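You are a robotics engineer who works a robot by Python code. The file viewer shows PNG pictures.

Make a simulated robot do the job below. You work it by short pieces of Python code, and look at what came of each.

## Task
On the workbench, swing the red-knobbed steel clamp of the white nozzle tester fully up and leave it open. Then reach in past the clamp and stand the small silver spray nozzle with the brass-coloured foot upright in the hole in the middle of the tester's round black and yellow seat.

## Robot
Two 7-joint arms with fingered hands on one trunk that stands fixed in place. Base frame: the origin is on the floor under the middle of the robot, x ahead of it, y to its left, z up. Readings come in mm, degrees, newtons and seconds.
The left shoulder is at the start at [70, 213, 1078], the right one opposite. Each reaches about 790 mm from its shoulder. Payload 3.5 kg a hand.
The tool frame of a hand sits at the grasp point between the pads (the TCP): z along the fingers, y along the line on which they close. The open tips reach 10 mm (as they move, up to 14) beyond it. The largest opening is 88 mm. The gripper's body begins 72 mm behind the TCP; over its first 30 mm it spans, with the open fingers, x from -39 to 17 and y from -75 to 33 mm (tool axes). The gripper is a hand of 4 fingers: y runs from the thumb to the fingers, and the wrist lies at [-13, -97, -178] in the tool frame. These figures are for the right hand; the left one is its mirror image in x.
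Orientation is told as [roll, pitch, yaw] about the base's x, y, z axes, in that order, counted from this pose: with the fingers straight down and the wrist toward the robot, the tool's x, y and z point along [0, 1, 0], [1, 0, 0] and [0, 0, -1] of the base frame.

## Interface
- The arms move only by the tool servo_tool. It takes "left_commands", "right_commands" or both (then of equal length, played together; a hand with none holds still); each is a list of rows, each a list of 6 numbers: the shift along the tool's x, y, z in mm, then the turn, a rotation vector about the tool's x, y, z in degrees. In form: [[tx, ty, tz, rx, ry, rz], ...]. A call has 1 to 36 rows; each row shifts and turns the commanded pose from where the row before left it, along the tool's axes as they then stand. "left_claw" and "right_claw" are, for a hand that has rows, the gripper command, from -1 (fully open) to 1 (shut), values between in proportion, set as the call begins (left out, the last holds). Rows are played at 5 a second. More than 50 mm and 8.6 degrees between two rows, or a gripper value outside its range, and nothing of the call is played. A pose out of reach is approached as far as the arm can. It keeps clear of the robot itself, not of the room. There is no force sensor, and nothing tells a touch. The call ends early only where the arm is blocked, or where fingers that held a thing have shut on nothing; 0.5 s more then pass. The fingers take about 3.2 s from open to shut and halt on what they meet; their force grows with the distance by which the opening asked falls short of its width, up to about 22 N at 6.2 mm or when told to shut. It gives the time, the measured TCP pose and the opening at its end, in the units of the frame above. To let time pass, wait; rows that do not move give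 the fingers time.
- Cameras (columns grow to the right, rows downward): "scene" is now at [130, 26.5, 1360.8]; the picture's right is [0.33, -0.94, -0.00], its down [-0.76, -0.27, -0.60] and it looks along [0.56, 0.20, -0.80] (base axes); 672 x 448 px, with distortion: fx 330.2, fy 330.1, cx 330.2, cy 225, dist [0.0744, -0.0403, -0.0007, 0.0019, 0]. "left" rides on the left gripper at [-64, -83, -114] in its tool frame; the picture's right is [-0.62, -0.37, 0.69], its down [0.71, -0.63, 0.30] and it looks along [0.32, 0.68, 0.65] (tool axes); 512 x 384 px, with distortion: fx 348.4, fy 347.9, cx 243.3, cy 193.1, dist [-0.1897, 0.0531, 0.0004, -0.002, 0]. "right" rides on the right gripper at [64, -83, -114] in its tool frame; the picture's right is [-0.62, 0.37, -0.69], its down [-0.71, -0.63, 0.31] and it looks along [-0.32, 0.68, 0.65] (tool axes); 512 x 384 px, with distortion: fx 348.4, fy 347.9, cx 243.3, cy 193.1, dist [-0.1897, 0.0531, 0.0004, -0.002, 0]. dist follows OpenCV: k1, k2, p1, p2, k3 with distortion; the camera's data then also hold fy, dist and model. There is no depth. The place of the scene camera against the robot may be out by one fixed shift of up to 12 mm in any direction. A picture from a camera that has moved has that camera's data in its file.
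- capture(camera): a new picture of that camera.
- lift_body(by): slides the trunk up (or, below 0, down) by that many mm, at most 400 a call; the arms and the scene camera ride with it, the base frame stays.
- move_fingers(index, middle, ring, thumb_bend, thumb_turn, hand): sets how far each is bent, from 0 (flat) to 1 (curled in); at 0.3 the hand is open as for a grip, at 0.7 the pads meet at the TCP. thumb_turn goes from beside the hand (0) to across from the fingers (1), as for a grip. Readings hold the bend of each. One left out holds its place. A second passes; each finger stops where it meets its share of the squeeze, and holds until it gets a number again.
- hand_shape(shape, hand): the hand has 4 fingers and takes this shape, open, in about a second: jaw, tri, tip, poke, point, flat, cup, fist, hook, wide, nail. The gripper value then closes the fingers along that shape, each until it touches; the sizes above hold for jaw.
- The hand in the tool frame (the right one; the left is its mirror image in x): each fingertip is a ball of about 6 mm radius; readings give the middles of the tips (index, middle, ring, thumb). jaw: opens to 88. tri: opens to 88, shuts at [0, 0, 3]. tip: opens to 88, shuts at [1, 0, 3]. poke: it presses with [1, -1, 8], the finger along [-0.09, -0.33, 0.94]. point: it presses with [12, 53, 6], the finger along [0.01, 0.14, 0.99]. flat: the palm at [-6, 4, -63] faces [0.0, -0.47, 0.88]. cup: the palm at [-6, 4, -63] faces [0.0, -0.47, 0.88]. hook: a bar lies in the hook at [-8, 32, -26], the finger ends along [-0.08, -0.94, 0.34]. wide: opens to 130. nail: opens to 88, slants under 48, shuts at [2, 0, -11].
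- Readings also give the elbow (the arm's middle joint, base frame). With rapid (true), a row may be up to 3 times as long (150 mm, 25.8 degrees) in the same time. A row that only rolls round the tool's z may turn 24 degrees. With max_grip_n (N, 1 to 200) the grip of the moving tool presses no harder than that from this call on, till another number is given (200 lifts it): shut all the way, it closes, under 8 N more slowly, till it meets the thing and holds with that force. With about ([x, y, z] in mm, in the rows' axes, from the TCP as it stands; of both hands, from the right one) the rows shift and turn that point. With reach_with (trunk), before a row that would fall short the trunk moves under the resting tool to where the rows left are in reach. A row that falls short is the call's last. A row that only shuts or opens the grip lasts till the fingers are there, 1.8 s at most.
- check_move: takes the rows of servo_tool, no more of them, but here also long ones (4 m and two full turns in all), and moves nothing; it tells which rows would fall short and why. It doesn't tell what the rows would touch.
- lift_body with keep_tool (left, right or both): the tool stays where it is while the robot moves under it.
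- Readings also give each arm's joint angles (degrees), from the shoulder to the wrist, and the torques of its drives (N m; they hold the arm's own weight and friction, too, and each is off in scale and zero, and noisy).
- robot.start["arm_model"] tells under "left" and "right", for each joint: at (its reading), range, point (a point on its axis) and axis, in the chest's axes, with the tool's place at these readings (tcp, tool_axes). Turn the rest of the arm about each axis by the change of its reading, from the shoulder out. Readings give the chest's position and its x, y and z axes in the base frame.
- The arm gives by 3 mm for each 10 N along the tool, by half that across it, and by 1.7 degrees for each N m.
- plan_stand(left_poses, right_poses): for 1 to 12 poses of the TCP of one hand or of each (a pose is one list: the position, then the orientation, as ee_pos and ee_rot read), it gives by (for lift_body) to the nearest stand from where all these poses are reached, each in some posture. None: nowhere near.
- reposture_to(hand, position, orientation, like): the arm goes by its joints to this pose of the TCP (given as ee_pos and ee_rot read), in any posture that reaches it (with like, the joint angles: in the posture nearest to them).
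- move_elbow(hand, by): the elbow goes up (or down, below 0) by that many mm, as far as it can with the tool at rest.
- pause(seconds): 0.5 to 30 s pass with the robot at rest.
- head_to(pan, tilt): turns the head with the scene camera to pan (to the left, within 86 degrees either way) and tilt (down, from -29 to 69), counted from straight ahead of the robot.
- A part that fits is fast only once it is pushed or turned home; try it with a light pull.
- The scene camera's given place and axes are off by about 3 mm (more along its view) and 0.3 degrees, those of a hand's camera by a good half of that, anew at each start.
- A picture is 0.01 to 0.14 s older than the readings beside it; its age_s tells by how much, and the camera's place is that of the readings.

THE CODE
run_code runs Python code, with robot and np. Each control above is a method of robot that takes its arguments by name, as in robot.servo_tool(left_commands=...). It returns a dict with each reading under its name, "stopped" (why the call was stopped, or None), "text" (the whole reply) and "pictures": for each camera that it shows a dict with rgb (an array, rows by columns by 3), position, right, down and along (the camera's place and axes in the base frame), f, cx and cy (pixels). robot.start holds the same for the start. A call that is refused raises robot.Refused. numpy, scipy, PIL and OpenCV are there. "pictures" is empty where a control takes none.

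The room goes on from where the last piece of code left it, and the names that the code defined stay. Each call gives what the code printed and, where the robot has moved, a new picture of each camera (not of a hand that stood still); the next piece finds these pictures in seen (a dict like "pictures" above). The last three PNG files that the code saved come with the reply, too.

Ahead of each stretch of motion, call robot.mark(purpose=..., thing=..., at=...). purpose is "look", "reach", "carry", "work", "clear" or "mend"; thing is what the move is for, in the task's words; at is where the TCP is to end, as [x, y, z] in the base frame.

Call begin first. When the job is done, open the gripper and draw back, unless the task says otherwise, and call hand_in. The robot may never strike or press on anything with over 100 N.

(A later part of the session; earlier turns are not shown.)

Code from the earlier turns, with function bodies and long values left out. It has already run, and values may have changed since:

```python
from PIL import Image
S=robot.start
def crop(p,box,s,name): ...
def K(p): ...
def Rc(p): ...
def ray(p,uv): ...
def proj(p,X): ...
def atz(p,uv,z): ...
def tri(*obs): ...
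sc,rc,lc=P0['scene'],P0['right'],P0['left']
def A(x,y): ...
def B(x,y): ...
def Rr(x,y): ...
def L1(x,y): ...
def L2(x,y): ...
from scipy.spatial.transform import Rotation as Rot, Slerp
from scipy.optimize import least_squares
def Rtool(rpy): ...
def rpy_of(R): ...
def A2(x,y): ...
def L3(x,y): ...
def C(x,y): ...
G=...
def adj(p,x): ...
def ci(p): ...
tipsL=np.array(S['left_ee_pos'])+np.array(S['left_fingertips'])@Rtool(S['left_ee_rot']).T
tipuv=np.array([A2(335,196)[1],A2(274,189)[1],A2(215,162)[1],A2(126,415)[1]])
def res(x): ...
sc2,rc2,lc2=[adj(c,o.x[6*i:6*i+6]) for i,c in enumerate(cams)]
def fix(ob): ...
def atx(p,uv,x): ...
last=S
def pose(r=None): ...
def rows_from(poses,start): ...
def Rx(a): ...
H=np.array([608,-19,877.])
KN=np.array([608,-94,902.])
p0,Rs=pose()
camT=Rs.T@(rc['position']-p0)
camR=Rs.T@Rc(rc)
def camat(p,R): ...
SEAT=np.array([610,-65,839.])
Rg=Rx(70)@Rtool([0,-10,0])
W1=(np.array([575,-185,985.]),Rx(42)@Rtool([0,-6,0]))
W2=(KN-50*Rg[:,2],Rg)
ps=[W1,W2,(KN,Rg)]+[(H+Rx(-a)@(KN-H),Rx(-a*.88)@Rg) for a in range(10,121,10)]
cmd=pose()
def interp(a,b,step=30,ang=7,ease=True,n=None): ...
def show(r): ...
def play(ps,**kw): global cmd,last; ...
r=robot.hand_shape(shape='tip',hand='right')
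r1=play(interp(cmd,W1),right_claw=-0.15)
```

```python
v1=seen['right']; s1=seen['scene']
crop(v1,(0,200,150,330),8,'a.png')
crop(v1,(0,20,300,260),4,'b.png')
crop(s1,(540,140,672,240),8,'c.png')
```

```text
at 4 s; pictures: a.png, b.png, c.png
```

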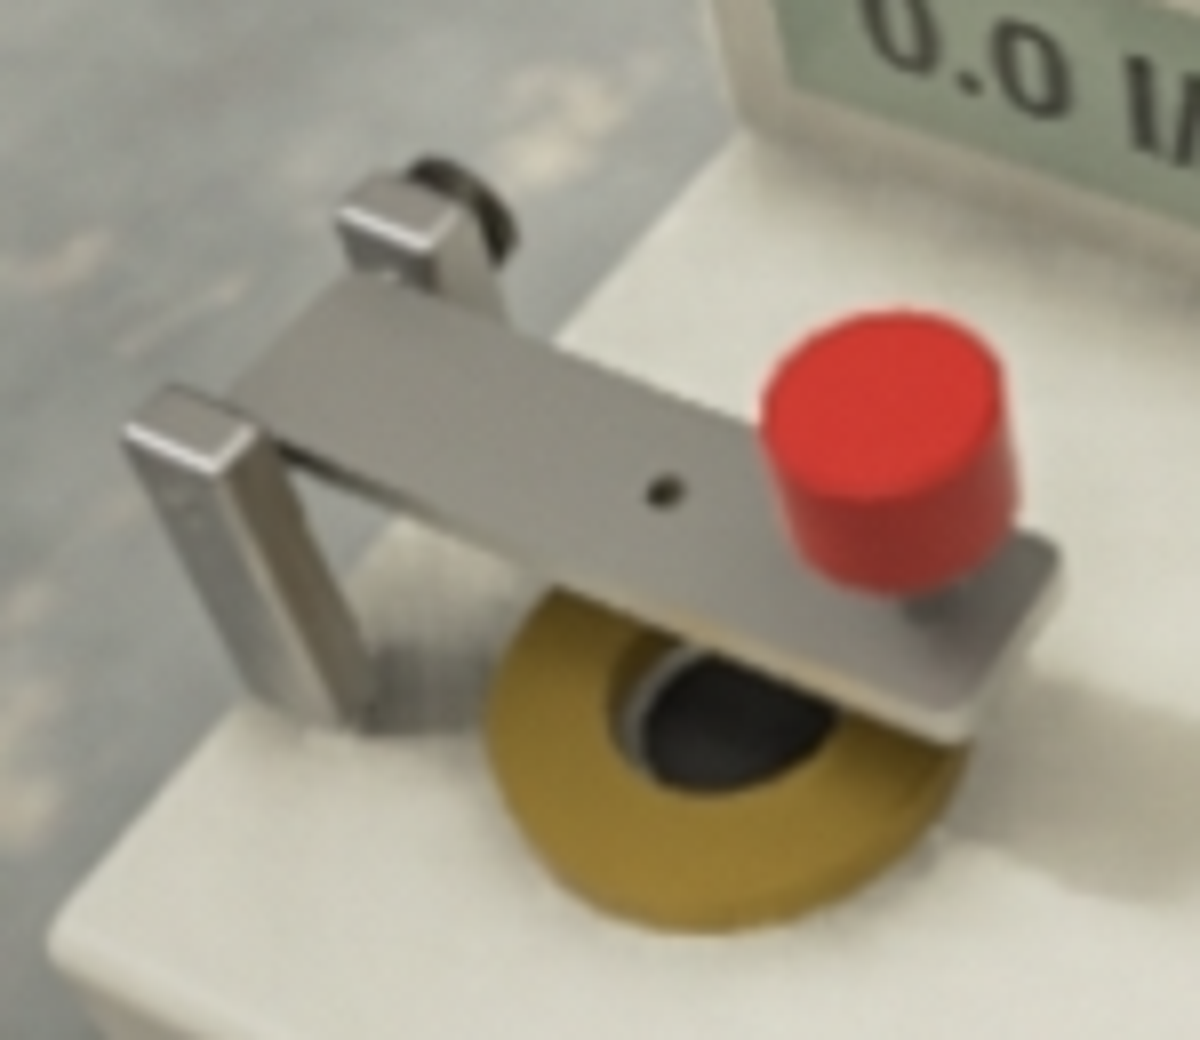

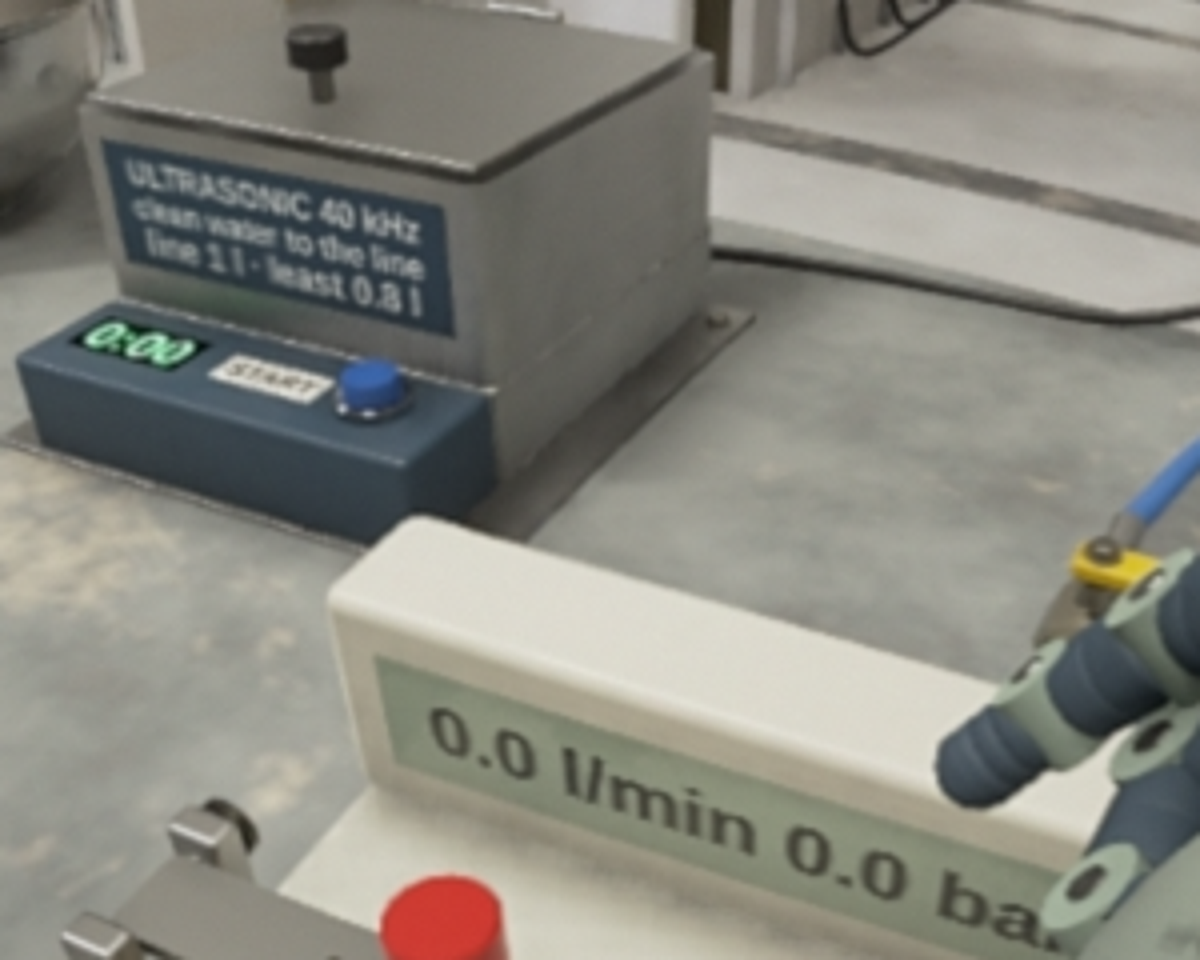

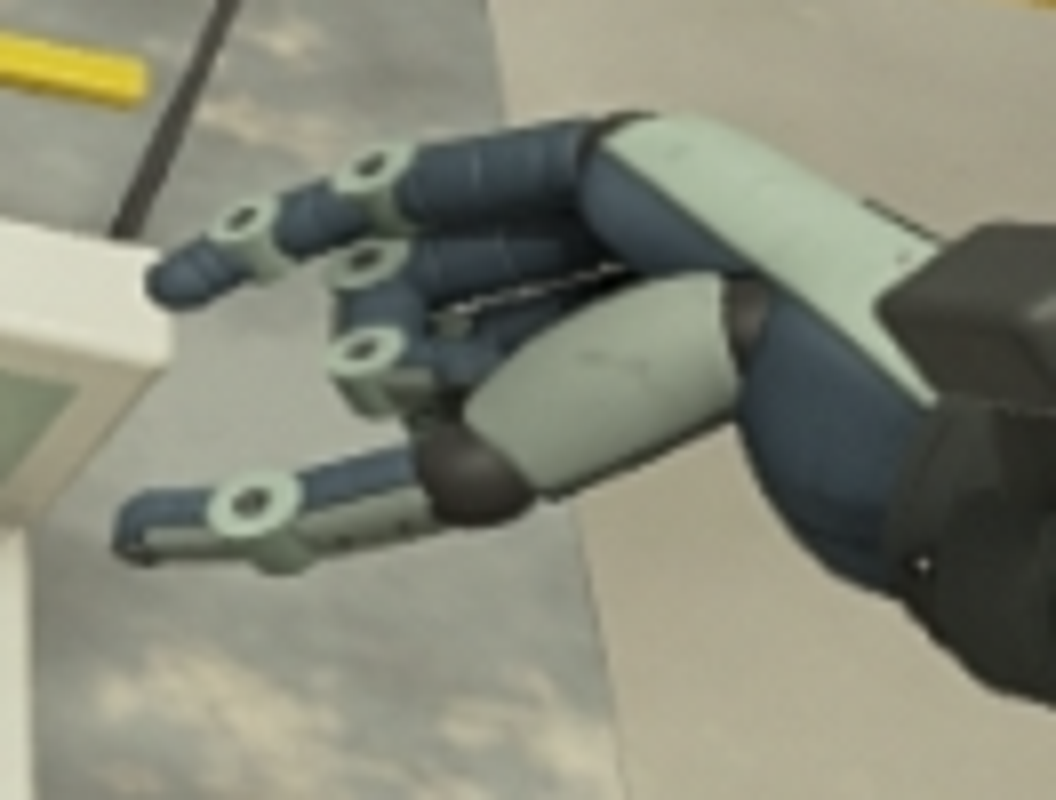

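```python
def mk(p,x0,y0,s): return lambda x,y:(p,(x0+x/s-.5,y0+y/s-.5))
Va=mk(v1,0,200,8); Vb=mk(v1,0,20,4); Sc=mk(s1,540,140,8)
for k,v in dict(dispTL=Vb(373,654),dispBL=Va(790,82),valve=Vb(1103,548),lidFR=Vb(476,168),lidFL=Vb(92,96),lidBR=Vb(694,47),labTL=Vb(102,139),labTR=Vb(444,207),labBR=Vb(455,338),labBL=Vb(128,261),blue=Vb(371,374),start=Vb(272,378)).items(): G[k]=G[k]+[v]
G['knob']=[C(885,258),Va(881,405)]
G['barhole']=[C(568,353),Va(664,492)]
views=[('s',sc),('l',lc),('r',rc),('r',v1),('s',s1)]
def tips(r): return pose(r)[0]+np.array(r['right_fingertips'])@pose(r)[1].T
known=[(sc,tipuv[i],tipsL[i],1.5) for i in range(4)]
t1=tips(r1)
known+=[(s1,Sc(175,280)[1],t1[0],1.5),(s1,Sc(142,527)[1],t1[3],1.5),(v1,Vb(974,770)[1],t1[0],2.5)]
print(proj(v1,t1),Vb(974,770)[1],proj(sc2,t1),Sc(175,280)[1],Sc(142,527)[1])
def corr(kind,p,x,e=np.zeros(6)):
    if kind=='s': return adj(p,x[:6]+e)
    if kind=='l': return adj(p,x[6:12]+e)
    M=Rc(p); return adj(p,np.r_[M@x[12:15],M@x[15:18]]+e)
def bundle():
    global XC,PT,EV
    keys=list(G); nv=len(views); idx={id(p):i for i,(k,p) in enumerate(views)}
    def res(x):
        cs=[corr(k,p,x,x[18+6*i:24+6*i]) for i,(k,p) in enumerate(views)]; r=[]; b=18+6*nv
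        for j,k in enumerate(keys):
            for p,uv in G[k]: r+=list((proj(cs[idx[id(p)]],x[b+3*j:b+3+3*j])[0]-uv)/0.4)
        for p,uv,X,s in known: r+=list((proj(cs[idx[id(p)]],X)[0]-uv)/s)
        r+=list(x[:3]/7)+list(x[3:6]/.3)+list(x[6:9]/2)+list(x[9:12]/.25)+list(x[12:15]/1.5)+list(x[15:18]/.2)
        r+=list((x[18:b].reshape(-1,6)/[.5,.5,.5,.1,.1,.1]).ravel())
        return np.array(r)
    o=least_squares(res,np.r_[np.zeros(18+6*nv),np.concatenate([tri(*G[k])[0] for k in keys])],loss='soft_l1',f_scale=2,max_nfev=25)
    XC=o.x[:18]; EV={id(p):o.x[18+6*i:24+6*i] for i,(k,p) in enumerate(views)}
    PT=dict(zip(keys,o.x[18+6*nv:].reshape(-1,3))); print(XC.reshape(3,6),o.cost)
def cal(p,kind='r'): return corr(kind,p,XC,EV.get(id(p),np.zeros(6)))
def cf(ob,kind='r'): return cal(ob[0],kind),ob[1]
bundle()
for k in ['knob','barhole','dispTL','dispBL','dispTR','dispBR','topFR','plateFR','plateBL','green']: print(k,PT[k])
xb=PT['barhole'][0]; zb=PT['barhole'][2]
for n,c in dict(a=(228,390),b=(342,270),c=(1066,548),d=(955,722)).items(): print('bar',n,atz(*cf(Va(*c)),zb))
for xx in (xb-20,xb-22):
  for n,c in dict(pin=(190,506),tl=(122,430),tr=(213,470),bl=(250,700),br=(338,732)).items(): print('post',n,atx(*cf(Va(*c)),xx))
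print('knobbottom',atx(*cf(Va(908,506)),PT['knob'][0]))
```

```text
[[244.57 212.13]
 [305.83 258.05]
 [336.41 284.39]
 [188.08 320.99]] (243.0, 212.0) [[563.35 175.69]
 [599.82 187.3 ]
 [608.91 193.82]
 [560.77 206.62]] (561.375, 174.5) (557.25, 205.375)
[[-2.7   0.91  4.22  0.13 -0.18  0.17]
 [ 0.67  1.61 -1.04  0.17  0.18  0.07]
 [ 1.14 -0.01 -1.67  0.    0.14  0.29]] 18.865743978280086
knob [608.22 -95.13 908.74]
barhole [608.67 -64.5  879.08]
dispTL [683.62 -25.01 889.86]
dispBL [683.83 -24.69 853.76]
dispTR [ 683.68 -215.41  889.24]
dispBR [ 685.37 -216.33  851.74]
topFR [ 553.62 -227.98  836.59]
plateFR [ 543.9  -249.88  780.48]
plateBL [735.38  10.55 778.64]
green [ 603.96 -175.34  848.98]
bar a [600.23 -15.29 879.08]
bar b [618.69 -15.19 879.08]
bar c [ 619.09 -104.63  879.08]
bar d [ 597.13 -105.05  879.08]
post pin [588.67 -18.66 874.98]
post tl [588.67 -13.43 884.38]
post tr [588.67 -25.51 884.53]
post bl [588.67 -11.39 835.56]
post br [588.67 -24.81 837.85]
post pin [586.67 -22.14 879.25]
post tl [586.67 -17.01 888.47]
post tr [586.67 -28.87 888.62]
post bl [586.67 -15.   840.54]
post br [586.67 -28.17 842.79]
knobbottom [608.22 -95.65 894.03]
at 4 s; pictures: none, as the robot has not moved
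```

```python
H=np.array([608.4,-19.5,876.5]); KN=np.array([608.4,-95.0,901.5])
PIN=np.array([0,-0.5,3.3])
pg=KN-Rg@PIN
def bez(P,s):
    P=[np.array(p,float) for p in P]
    while len(P)>1: P=[a+(b-a)*s for a,b in zip(P,P[1:])]
    return P[0]
def sl(Ra,Rb,s): return Ra@Rot.from_rotvec(Rot.from_matrix(Ra.T@Rb).as_rotvec()*s).as_matrix()
def sm(s): s=min(1,max(0,s)); return 3*s*s-2*s**3
def curve(ctrl,Rb,n,rend=0.8):
    out=[]
    for i in range(1,n+1):
        s=i/n; s=.4*s+.6*sm(s)
        out.append((bez([cmd[0]]+ctrl,s),sl(cmd[1],Rb,min(1,s/rend))))
    return out
ps=curve([pg-60*Rg[:,2],pg],Rg,11)
print(np.array(rows_from(ps,cmd)))
r2=play(ps)
v2=r2['pictures'].get('right') or robot.capture(camera='right')['pictures']['right']
crop(v2,(80,190,300,384),5,'a.png')
```

```text
[[-1.73  1.56  6.92 -0.25  1.75  0.25]
 [-2.43  2.18 10.06 -0.37  2.59  0.36]
 [-2.85  2.49 12.28 -0.46  3.25  0.46]
 [-3.01  2.53 13.65 -0.52  3.71  0.52]
 [-2.93  2.31 14.28 -0.56  4.    0.56]
 [-2.66  1.92 14.28 -0.58  4.09  0.57]
 [-2.27  1.43 13.74 -0.56  4.    0.56]
 [-1.83  0.91 12.67 -0.52  3.71  0.52]
 [-1.41  0.46 11.05 -0.09  0.65  0.09]
 [-0.62  0.18  8.88  0.    0.    0.  ]
 [-0.12  0.03  6.03  0.    0.    0.  ]]
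stopped None
t 6.2
right_ee_pos [606.2, -97.6, 901.9]
right_ee_rot [70.2, -3.3, -9.4]
right_gripper_width 50.1
right_bend [0.46, 0.93, 0.95, 0.47, 1.0]
right_fingertips [[0.4, 30.9, 3.3], [-7.7, -3.4, -39.8], [-21.1, -6.5, -45.7], [-0.8, -32.0, 3.0]]
right_joint angles [102.8, 44.5, 41.2, 96.9, -26.1, 7.5, -8.4]
right_joint torques [14.25, -1.08, 5.66, -0.43, -1.47, 0.1, -0.01]
right_elbow [289.8, -404.1, 1106.6]
chest position [3.6, -1.2, 1077.7]
cmd [608.32 -98.14 902.64] [70.28 -3.4  -9.41] err [-2.12  0.54 -0.74] [-0.06  0.12  0.  ]
at 6 s; pictures: scene, right, a.png
```

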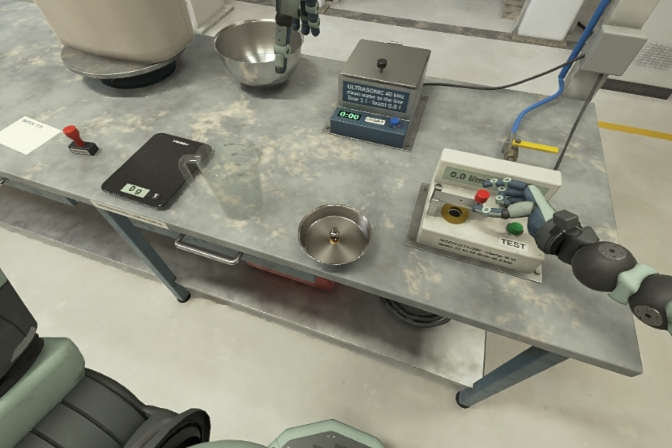

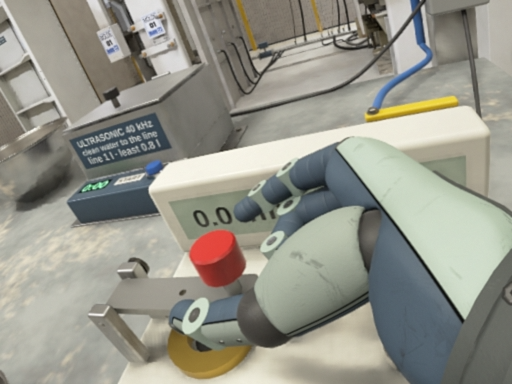

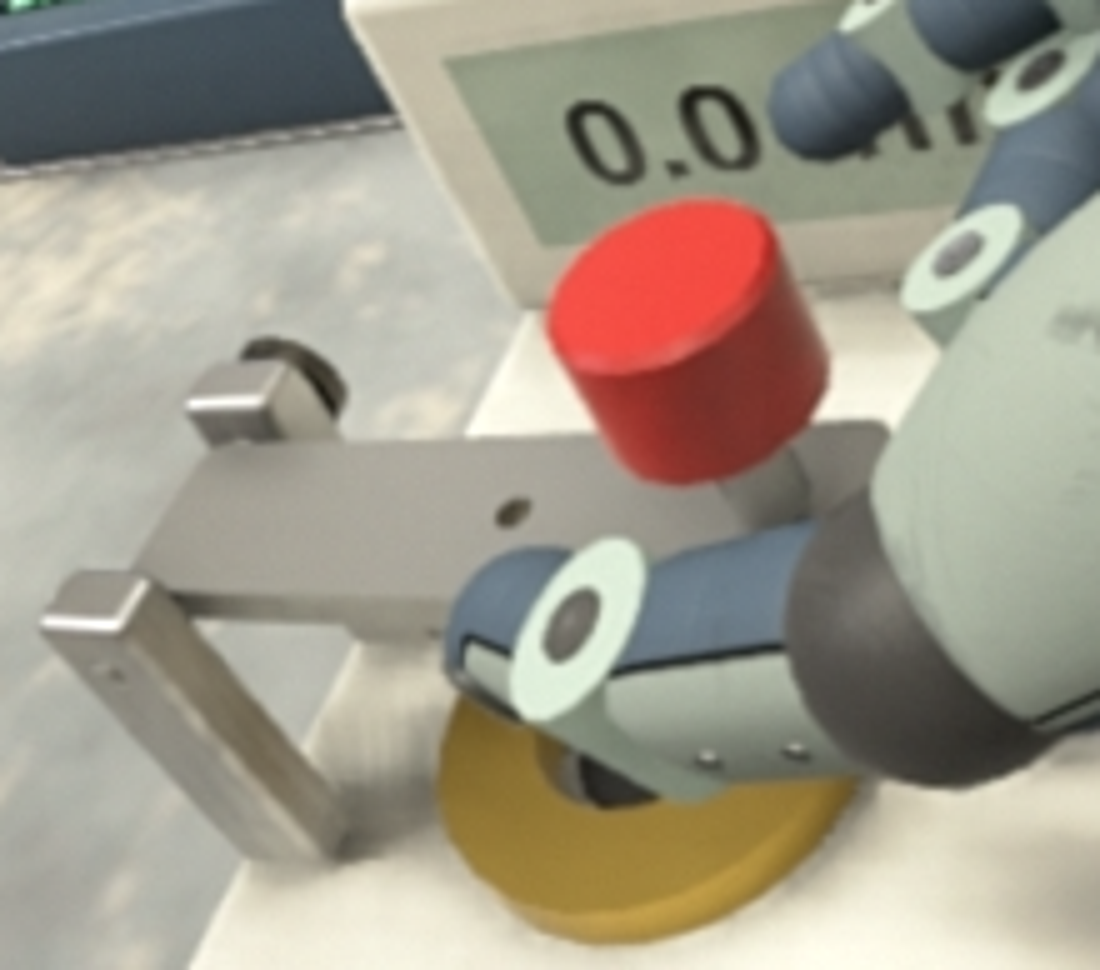

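```python
print(v2['position'],seen['right']['position'])
rr=robot.capture(camera='right'); print(rr.keys()); print(rr['text'])
Wa=mk(v2,80,190,5)
views.append(('r',v2))
for k,v in dict(dispTL=Wa(443,62),dispBL=Wa(540,249),knob=Wa(663,283),barhole=Wa(513,512)).items(): G[k]=G[k]+[v]
G['pin']=[Va(190,506),Wa(115,673)]
G['ptl']=[Va(122,430),Wa(42,624)]
G['ptr']=[Va(213,470),Wa(120,629)]
G['pbr']=[Va(338,732),Wa(330,866)]
bundle()
for k in ['knob','barhole','pin','ptl','ptr','pbr','dispTL','dispBL']: print(k,PT[k])
```

```text
[ 505.  -167.3  997.7] [ 505.  -167.3  997.7]
dict_keys(['stopped', 'text', 'taken', 'pictures'])
taken
[[-2.4   0.4   4.29  0.12 -0.16  0.22]
 [ 0.27  1.47 -0.92  0.12  0.22  0.09]
 [ 1.4   0.1  -1.59  0.1   0.07  0.23]] 21.72006842285854
knob [607.57 -95.36 909.78]
barhole [607.96 -64.55 879.92]
pin [586.59 -20.76 878.31]
ptl [588.25 -12.67 884.22]
ptr [588.61 -24.13 883.61]
pbr [589.62 -22.28 834.88]
dispTL [682.51 -25.02 890.8 ]
dispBL [682.43 -24.63 855.13]
at 6 s; pictures: none, as the robot has not moved
```

```python
r3=play([(cmd[0]+np.array([0.5,-0.3,0.5]),cmd[1])]*4,right_claw=1,max_grip_n=12)
print(r3['text'])
```

```text
stopped None
t 8.9
right_ee_pos [607.7, -97.1, 902.9]
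right_ee_rot [70.0, -3.3, -9.3]
right_gripper_width 16.8
right_bend [0.65, 0.98, 0.99, 0.6, 1.0]
right_fingertips [[0.2, 10.7, 2.6], [-7.0, -3.7, -45.8], [-20.6, -5.8, -51.6], [-0.1, -17.5, 3.6]]
right_joint angles [102.8, 44.5, 41.2, 96.8, -26.0, 7.2, -8.3]
right_joint torques [14.8, -0.48, 6.09, -1.49, -1.81, 0.47, 0.01]
right_elbow [289.8, -404.1, 1106.6]
chest position [3.1, -1.2, 1077.7]
cmd [608.82 -98.44 903.14] [70.28 -3.4  -9.41] err [-1.12  1.34 -0.24] [-0.26  0.15  0.09]
t: 8.9
left_ee_pos: [520.0, 212.6, 1160.7]
left_ee_rot: [-0.1, 0.1, 0.0]
left_gripper_width: 87.1
left_shape: jaw
left_bend: [0.3, 0.3, 0.3, 0.3, 0.97]
left_fingertips: [[-4.5, 48.8, 1.8], [9.4, 49.6, 2.5], [23.0, 49.7, -0.3], [0.5, -50.4, 0.9]]
left_joint angles: [160.3, 27.8, 46.3, 89.1, 63.8, -29.4, -33.1]
left_joint torques: [8.75, -4.54, 6.08, -6.31, -0.74, 0.48, -0.06]
left_elbow: [179.7, 329.2, 1327.6]
right_ee_pos: [607.7, -97.1, 902.9]
right_ee_rot: [70.0, -3.3, -9.3]
right_gripper_width: 16.8
right_shape: tip
right_bend: [0.65, 0.98, 0.99, 0.6, 1.0]
right_fingertips: [[0.2, 10.7, 2.6], [-7.0, -3.7, -45.8], [-20.6, -5.8, -51.6], [-0.1, -17.5, 3.6]]
right_joint angles: [102.8, 44.5, 41.2, 96.8, -26.0, 7.2, -8.3]
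right_joint torques: [14.8, -0.48, 6.09, -1.49, -1.81, 0.47, 0.01]
right_elbow: [289.8, -404.1, 1106.6]
right joints allow a turn about the tool's z of: [150.0, -70.0]
trunk travel left (down, up): [-641.0, 199.0]
chest position: [3.1, -1.2, 1077.7]
chest axes: [[1.0, 0.0, -0.0028], [0.0, 1.0, 0.0002], [0.0028, -0.0002, 1.0]]
head pan, tilt: [19.3, 53.3]
at 9 s; pictures: scene, right
```

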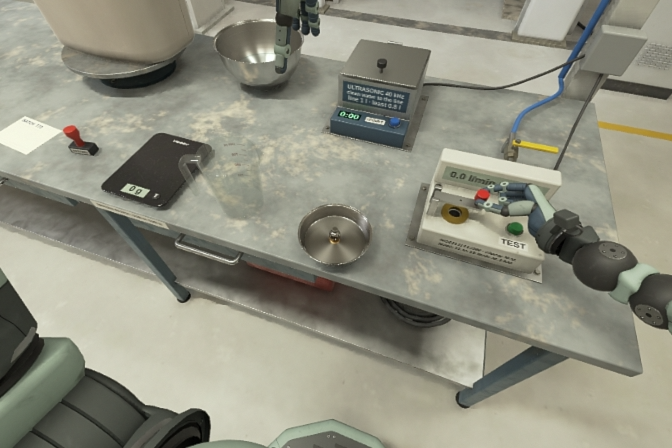

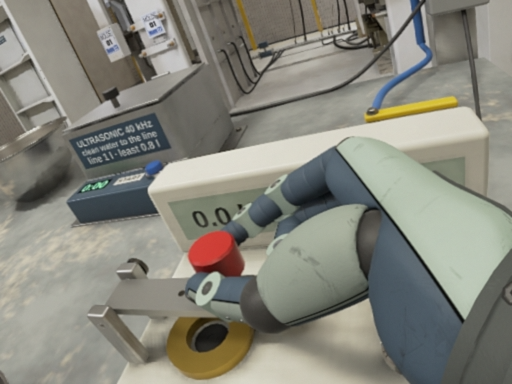

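```python
v3=seen['right']; s3=seen['scene']
crop(v3,(140,190,320,384),6,'a.png'); crop(s3,(450,170,540,230),12,'b.png')
t=tips(r3); print(t,proj(cal(v3),t),proj(cal(s3,'s'),t))
```

```text
[[ 618.69  -96.35  902.82]
 [ 596.2  -141.25  911.76]
 [ 593.11 -150.98  900.86]
 [ 591.08  -90.98  900.57]] [[224.45 242.48]
 [309.65 255.31]
 [341.48 280.23]
 [196.59 291.52]] [[482.12 191.62]
 [509.97 203.27]
 [513.13 209.89]
 [477.22 202.4 ]]
at 9 s; pictures: a.png, b.png
```

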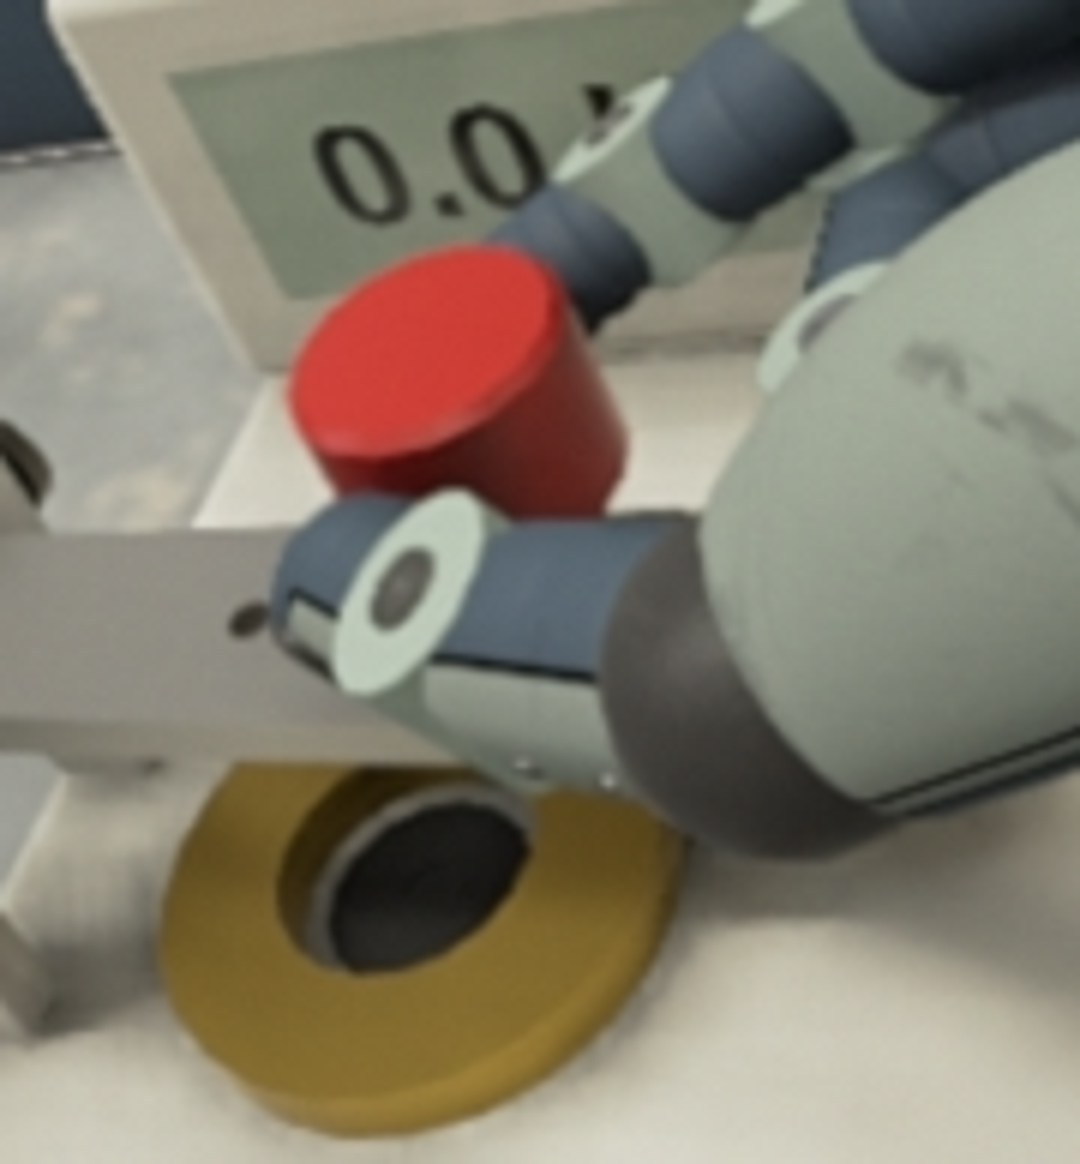

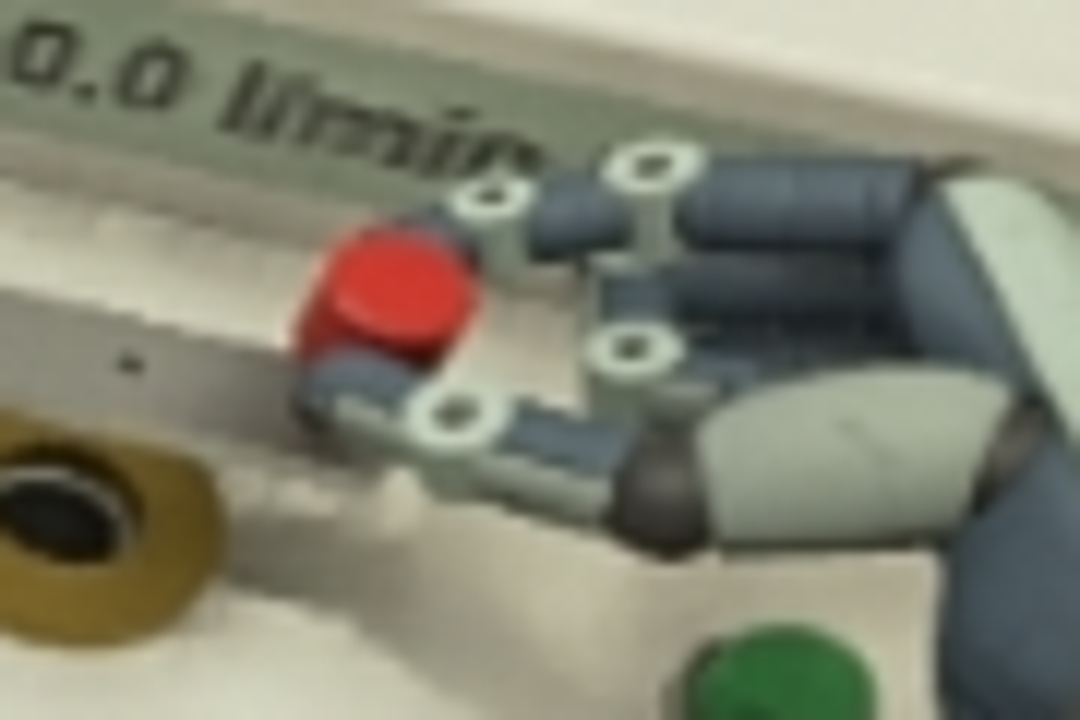

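```python
H=np.array([608.,-19.2,877.]); g0=cmd; K0=g0[0]+g0[1]@PIN
def swing(a):
    R=Rx(-min(a*.84,90))@g0[1]
    return (H+Rx(-a)@(K0-H)-R@PIN,R)
robot.mark(purpose='work',thing='red-knobbed steel clamp',at=[float(x) for x in swing(105)[0].round()])
angs=[2,5,10,15,21,27,33,39,45,51,57,63,69,75,80,84,87]
r4=play([swing(a) for a in angs])
v4=r4['pictures']['right']; crop(v4,(80,170,340,384),4,'a.png')
```

```text
stopped stopped in row 7 (right hand): the held thing left the tool; the commanded pose is now the measured one
t 10.6
right_ee_pos [608.5, -73.0, 941.7]
right_ee_rot [44.8, -7.3, -7.0]
right_gripper_width 0.3
right_bend [0.69, 0.93, 0.95, 0.7, 1.0]
right_fingertips [[1.0, 5.1, 4.2], [-7.4, -3.1, -40.1], [-21.3, -5.8, -45.6], [0.4, -7.6, 2.8]]
right_joint angles [122.8, 35.2, 40.3, 103.4, 4.0, 14.1, -5.1]
right_joint torques [14.18, -1.84, 5.51, -2.3, -1.15, 0.21, 0.05]
right_elbow [291.7, -367.0, 1198.2]
chest position [3.6, 0.7, 1077.5]
cmd [608.82   1.96 957.64] [-3.13 -9.99  0.54] err [ -0.32 -74.96 -15.94] [47.42 -0.15  0.1 ]
Traceback (most recent call last):
  File "code16", line 9, in <module>
    v4=r4['pictures']['right']; crop(v4,(80,170,340,384),4,'a.png')
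       ~~~~~~~~~~~~~~^^^^^^^^^
KeyError: 'right'
at 11 s; pictures: scene, right
```

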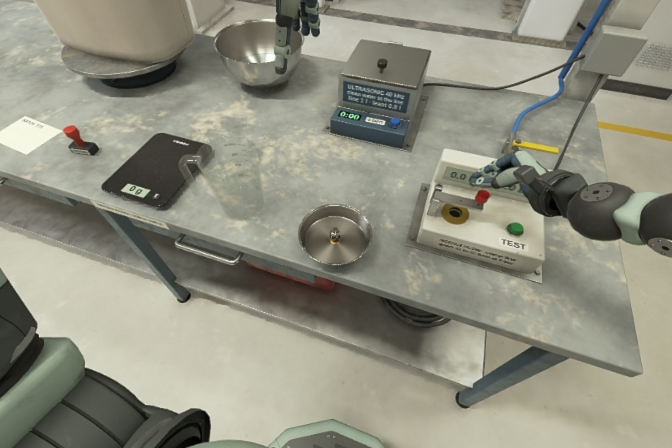

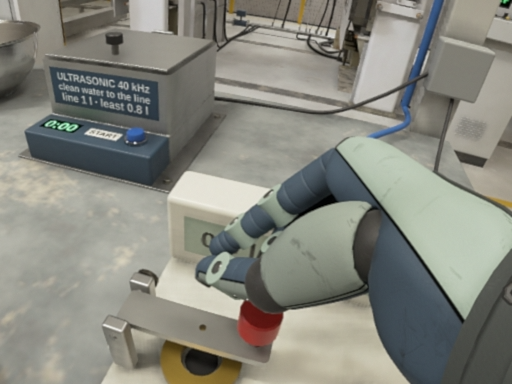

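```python
cmd=pose()
def play(ps,**kw):
    global cmd,last
    r=robot.servo_tool(right_commands=rows_from(ps,cmd),**kw); cmd=ps[-1]; last=r; show(r)
    p,R=pose(); print('cmd',cmd[0],rpy_of(cmd[1]),'err',p-cmd[0],Rot.from_matrix(R@cmd[1].T).as_rotvec(degrees=True))
    if r['stopped']: cmd=pose()
    return r
print(r4['text'][:300])
v4=seen['right']; s4=seen['scene']
crop(v4,(90,250,300,384),6,'a.png'); crop(s4,(420,175,500,235),14,'b.png'); crop(v3,(80,245,200,375),9,'c.png')
for k in ['barhole','pin','ptl','ptr','pbr','knob']: print(k,(proj(cal(v4),PT[k])[0]+.5-[90,250])*6,(proj(cal(s4,'s'),PT[k])[0]+.5-[420,175])*14)
```

```text
t: 10.6
left_ee_pos: [521.3, 212.7, 1160.1]
left_ee_rot: [-0.1, 0.1, 0.0]
left_gripper_width: 87.1
left_shape: jaw
left_bend: [0.3, 0.3, 0.3, 0.3, 0.97]
left_fingertips: [[-4.5, 48.8, 1.8], [9.4, 49.6, 2.5], [23.0, 49.7, -0.3], [0.5, -50.4, 0.9]]
left_joint angles: [160.3, 27.8, 46.4, 89.3, 63.8, -2
barhole [661.03 459.57] [567.49 356.41]
pin [135.71 519.98] [212.55 396.1 ]
ptl [ 55.89 444.07] [165.24 344.27]
ptr [169.8  483.35] [250.15 366.3 ]
pbr [229.06 705.24] [149.95 578.99]
knob [1019.62  370.28] [887.65 266.01]
at 11 s; pictures: a.png, b.png, c.png
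```

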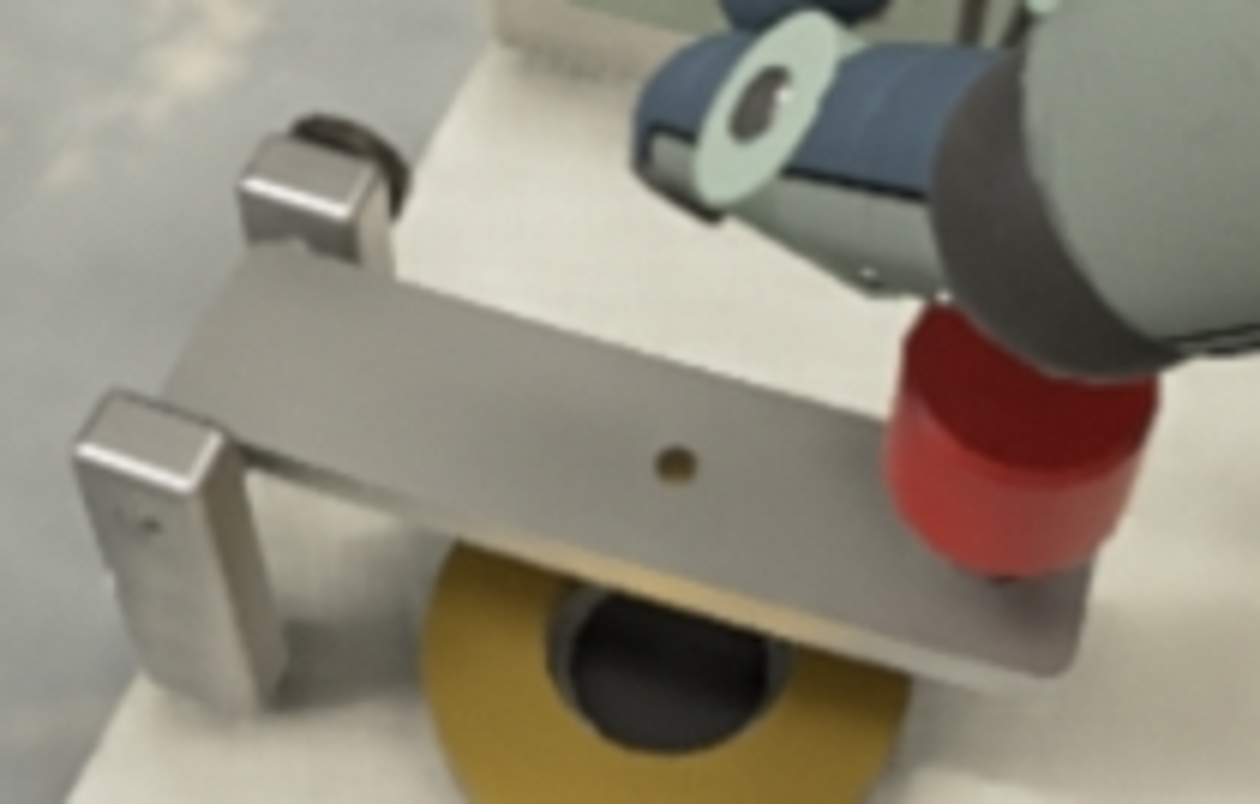

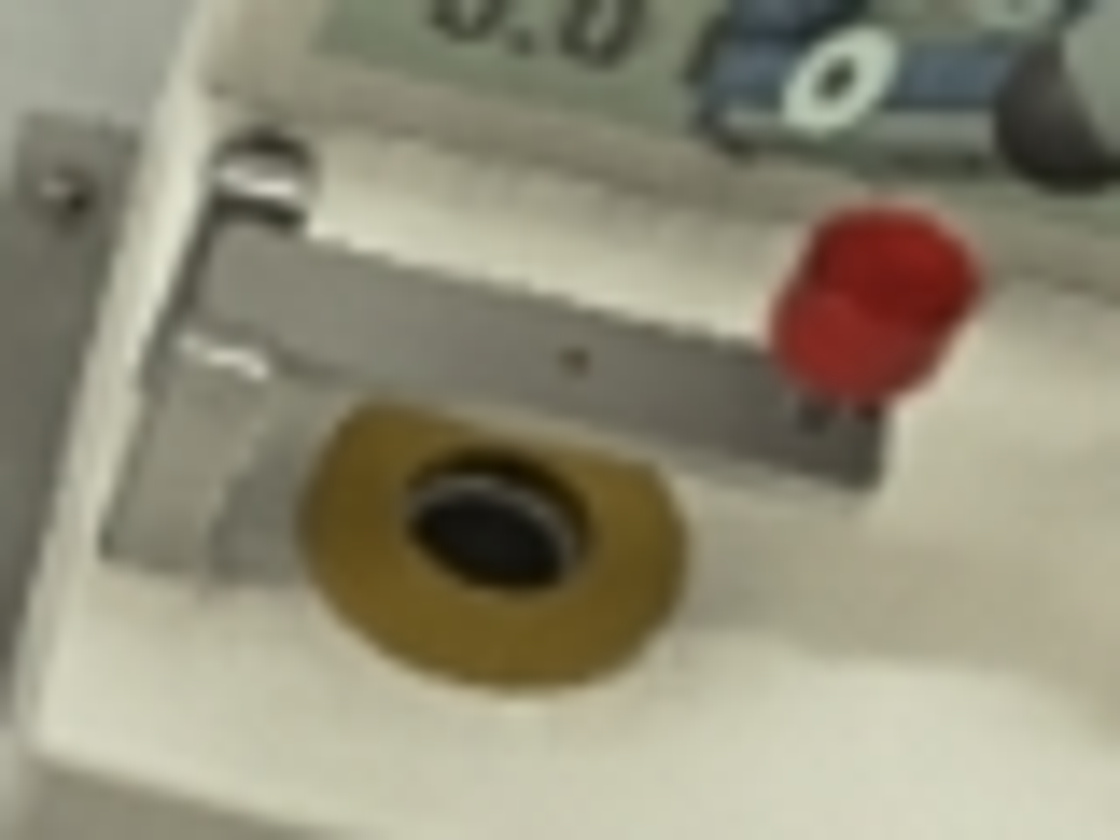

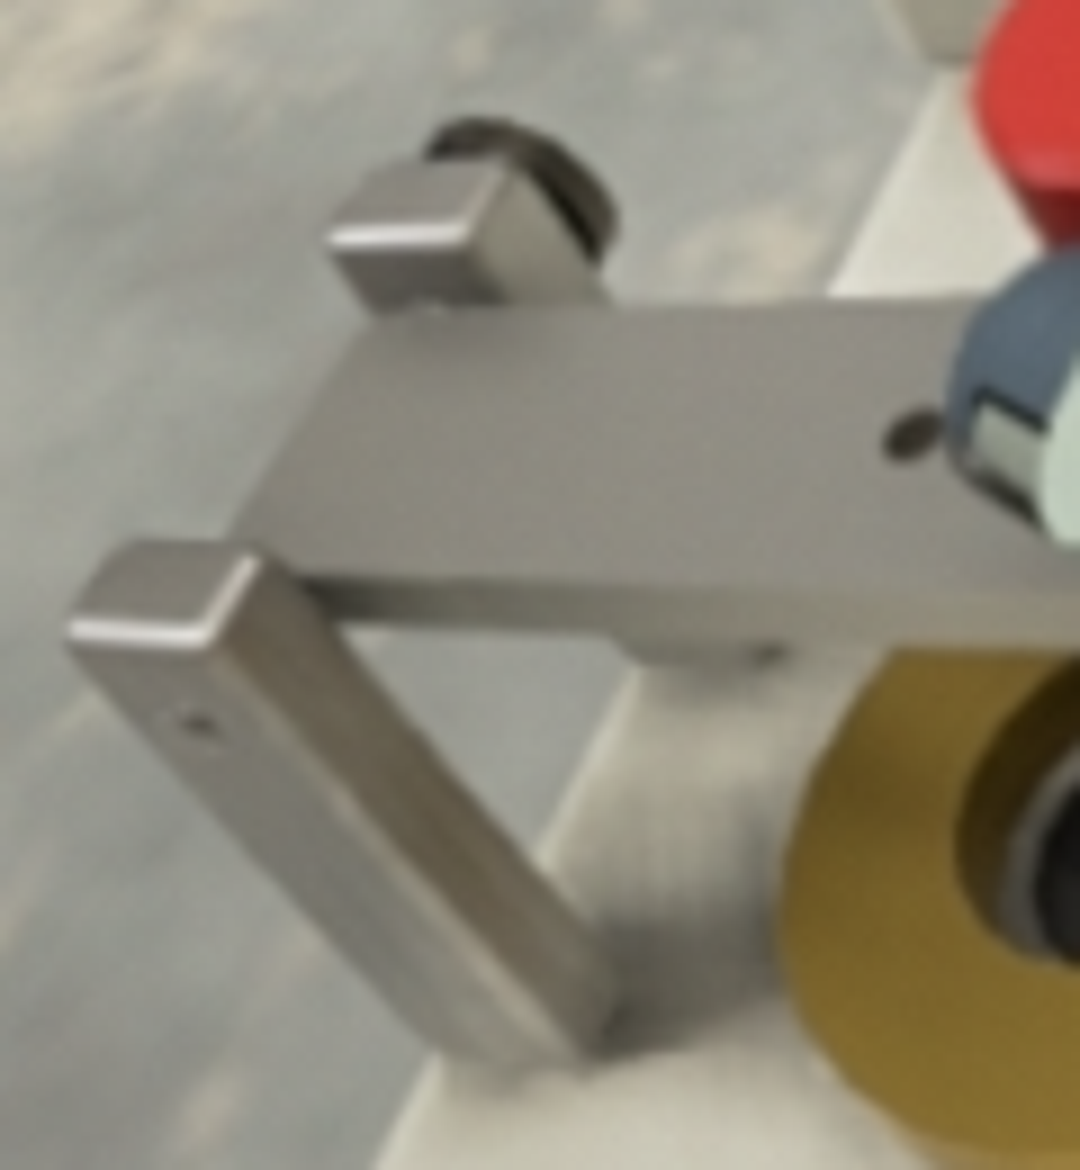

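```python
from PIL import ImageDraw
def circ(c,r,ax=(0,0,1),n=48):
    ax=np.array(ax,float); ax/=np.linalg.norm(ax); u=np.cross(ax,[1,0,0.]) if abs(ax[0])<.9 else np.cross(ax,[0,1,0.]); u/=np.linalg.norm(u); w=np.cross(ax,u)
    a=np.linspace(0,2*np.pi,n); return np.array(c)+r*(np.outer(np.cos(a),u)+np.outer(np.sin(a),w))
def over(p,box,s,curves,name,gam=1):
    im=Image.fromarray((255*(p['rgb']/255)**gam).astype('uint8')).crop(box); im=im.resize((im.width*s,im.height*s),Image.BICUBIC); d=ImageDraw.Draw(im)
    for i,c in enumerate(curves):
        for u,v in (proj(p,c)+.5-box[:2])*s: d.ellipse((u-1.2,v-1.2,u+1.2,v+1.2),fill=['cyan','lime','blue','magenta','white','red'][i%6])
    im.save(name)
kx,ky=PT['knob'][:2]
cs=[circ([kx,ky,909.8],10),circ([kx,ky,894],10),circ([kx,ky,880],4),circ([608,-64.5,841],26),circ([608,-64.5,841],13),circ([608,-64.5,836],26)]
over(cal(v2),(150,215,270,384),7,cs,'a.png'); over(cal(v3),(150,215,270,384),7,cs,'b.png'); over(cal(v1),(50,225,150,325),10,cs,'c.png')
```

```text
at 11 s; pictures: a.png, b.png, c.png
```

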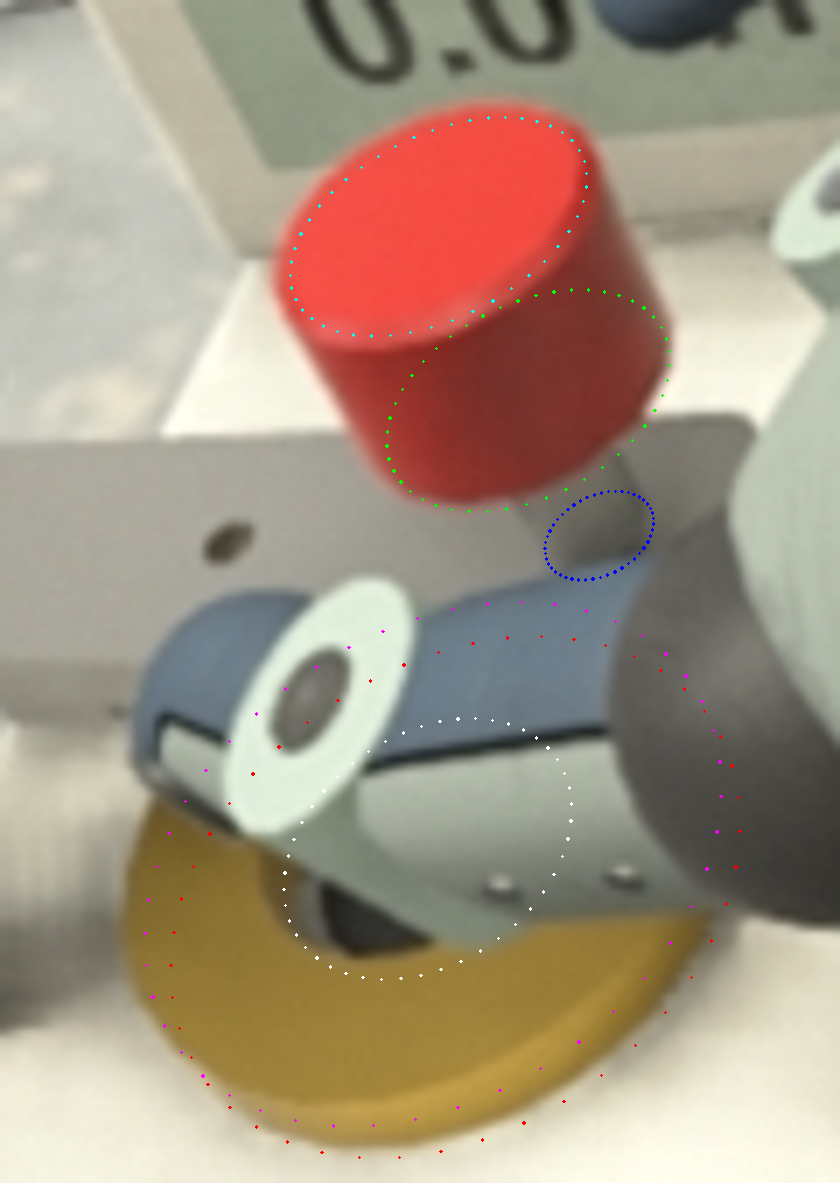

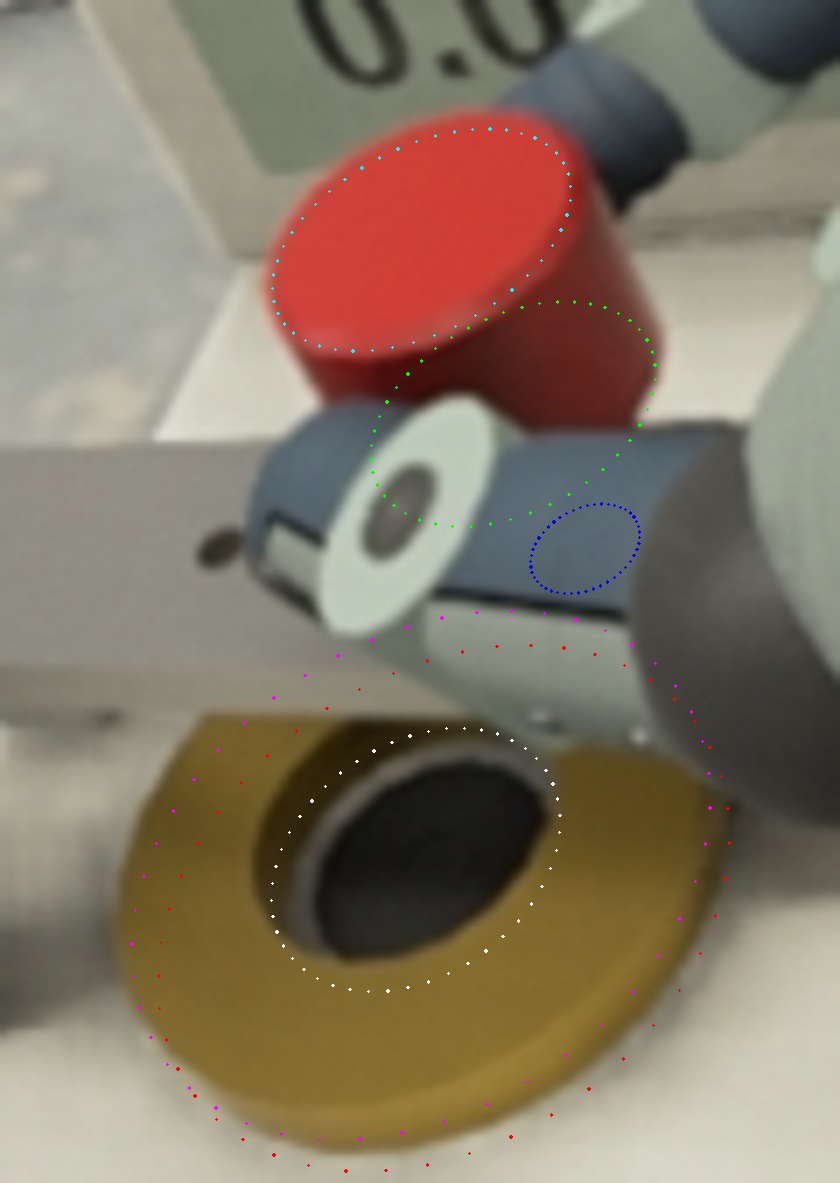

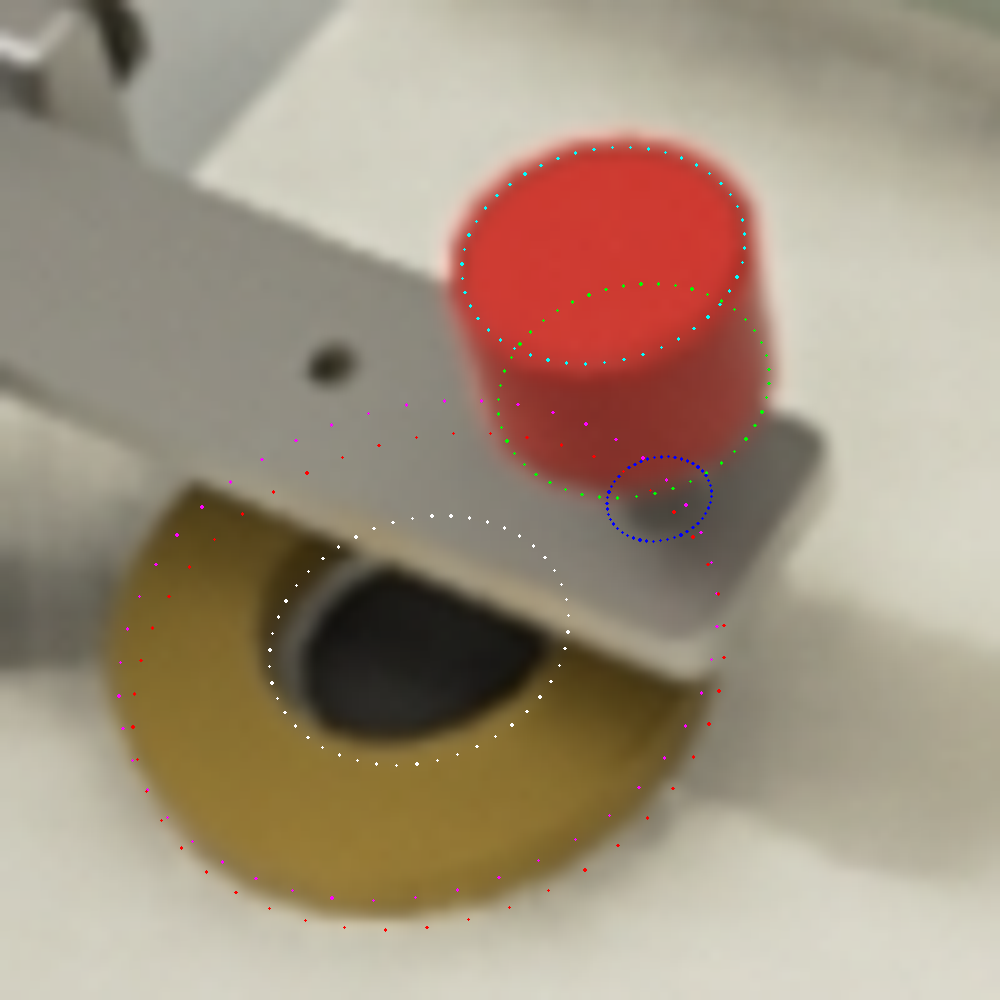

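```python
Rg2=Rx(75)@Rtool([0,-10,0]); PIN=np.array([0.3,-1.2,3.3])
NK=np.array([607.5,-94.8,887.3])
pg2=NK-Rg2@PIN
robot.mark(purpose='mend',thing='red knob of the steel clamp',at=[float(x) for x in pg2.round()])
ps=curve([np.array([608,-100,937.]),np.array([608,-106,905.]),pg2],Rg2,12,rend=.9)
r5=play(ps,right_claw=0.05)
v5=robot.capture(camera='right')['pictures']['right']; s5=robot.capture(camera='scene')['pictures']['scene']
t=tips(r5); print(t)
def ball(p,c,r=6): return circ(c,r,c-p['position'])
cs=[circ([kx,ky,909.8],11),circ([kx,ky,894],11),circ([kx,ky,880],4)]
over(cal(v5),(130,170,310,350),6,cs+[ball(v5,t[0]),ball(v5,t[3])],'a.png')
```

```text
stopped None
t 13.4
right_ee_pos [608.5, -98.2, 886.4]
right_ee_rot [75.2, -2.3, -9.7]
right_gripper_width 39.6
right_bend [0.5, 0.93, 0.95, 0.52, 1.0]
right_fingertips [[-0.4, 26.7, 4.3], [-7.4, -3.1, -40.1], [-21.3, -5.8, -45.6], [-0.2, -28.3, 3.1]]
right_joint angles [95.9, 44.1, 43.1, 92.9, -32.4, 5.3, -7.7]
right_joint torques [14.05, -0.59, 5.73, -0.32, -1.64, 0.11, -0.01]
right_elbow [296.3, -404.4, 1080.4]
chest position [4.1, -0.3, 1078.2]
cmd [608.11 -98.22 887.91] [75.22 -2.58 -9.67] err [ 0.39  0.02 -1.51] [ 0.03  0.28 -0.03]
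[[ 635.54  -98.71  885.99]
 [ 598.47 -137.74  889.36]
 [ 594.8  -146.1   877.23]
 [ 581.16  -90.54  884.28]]
at 13 s; pictures: scene, right, a.png
```

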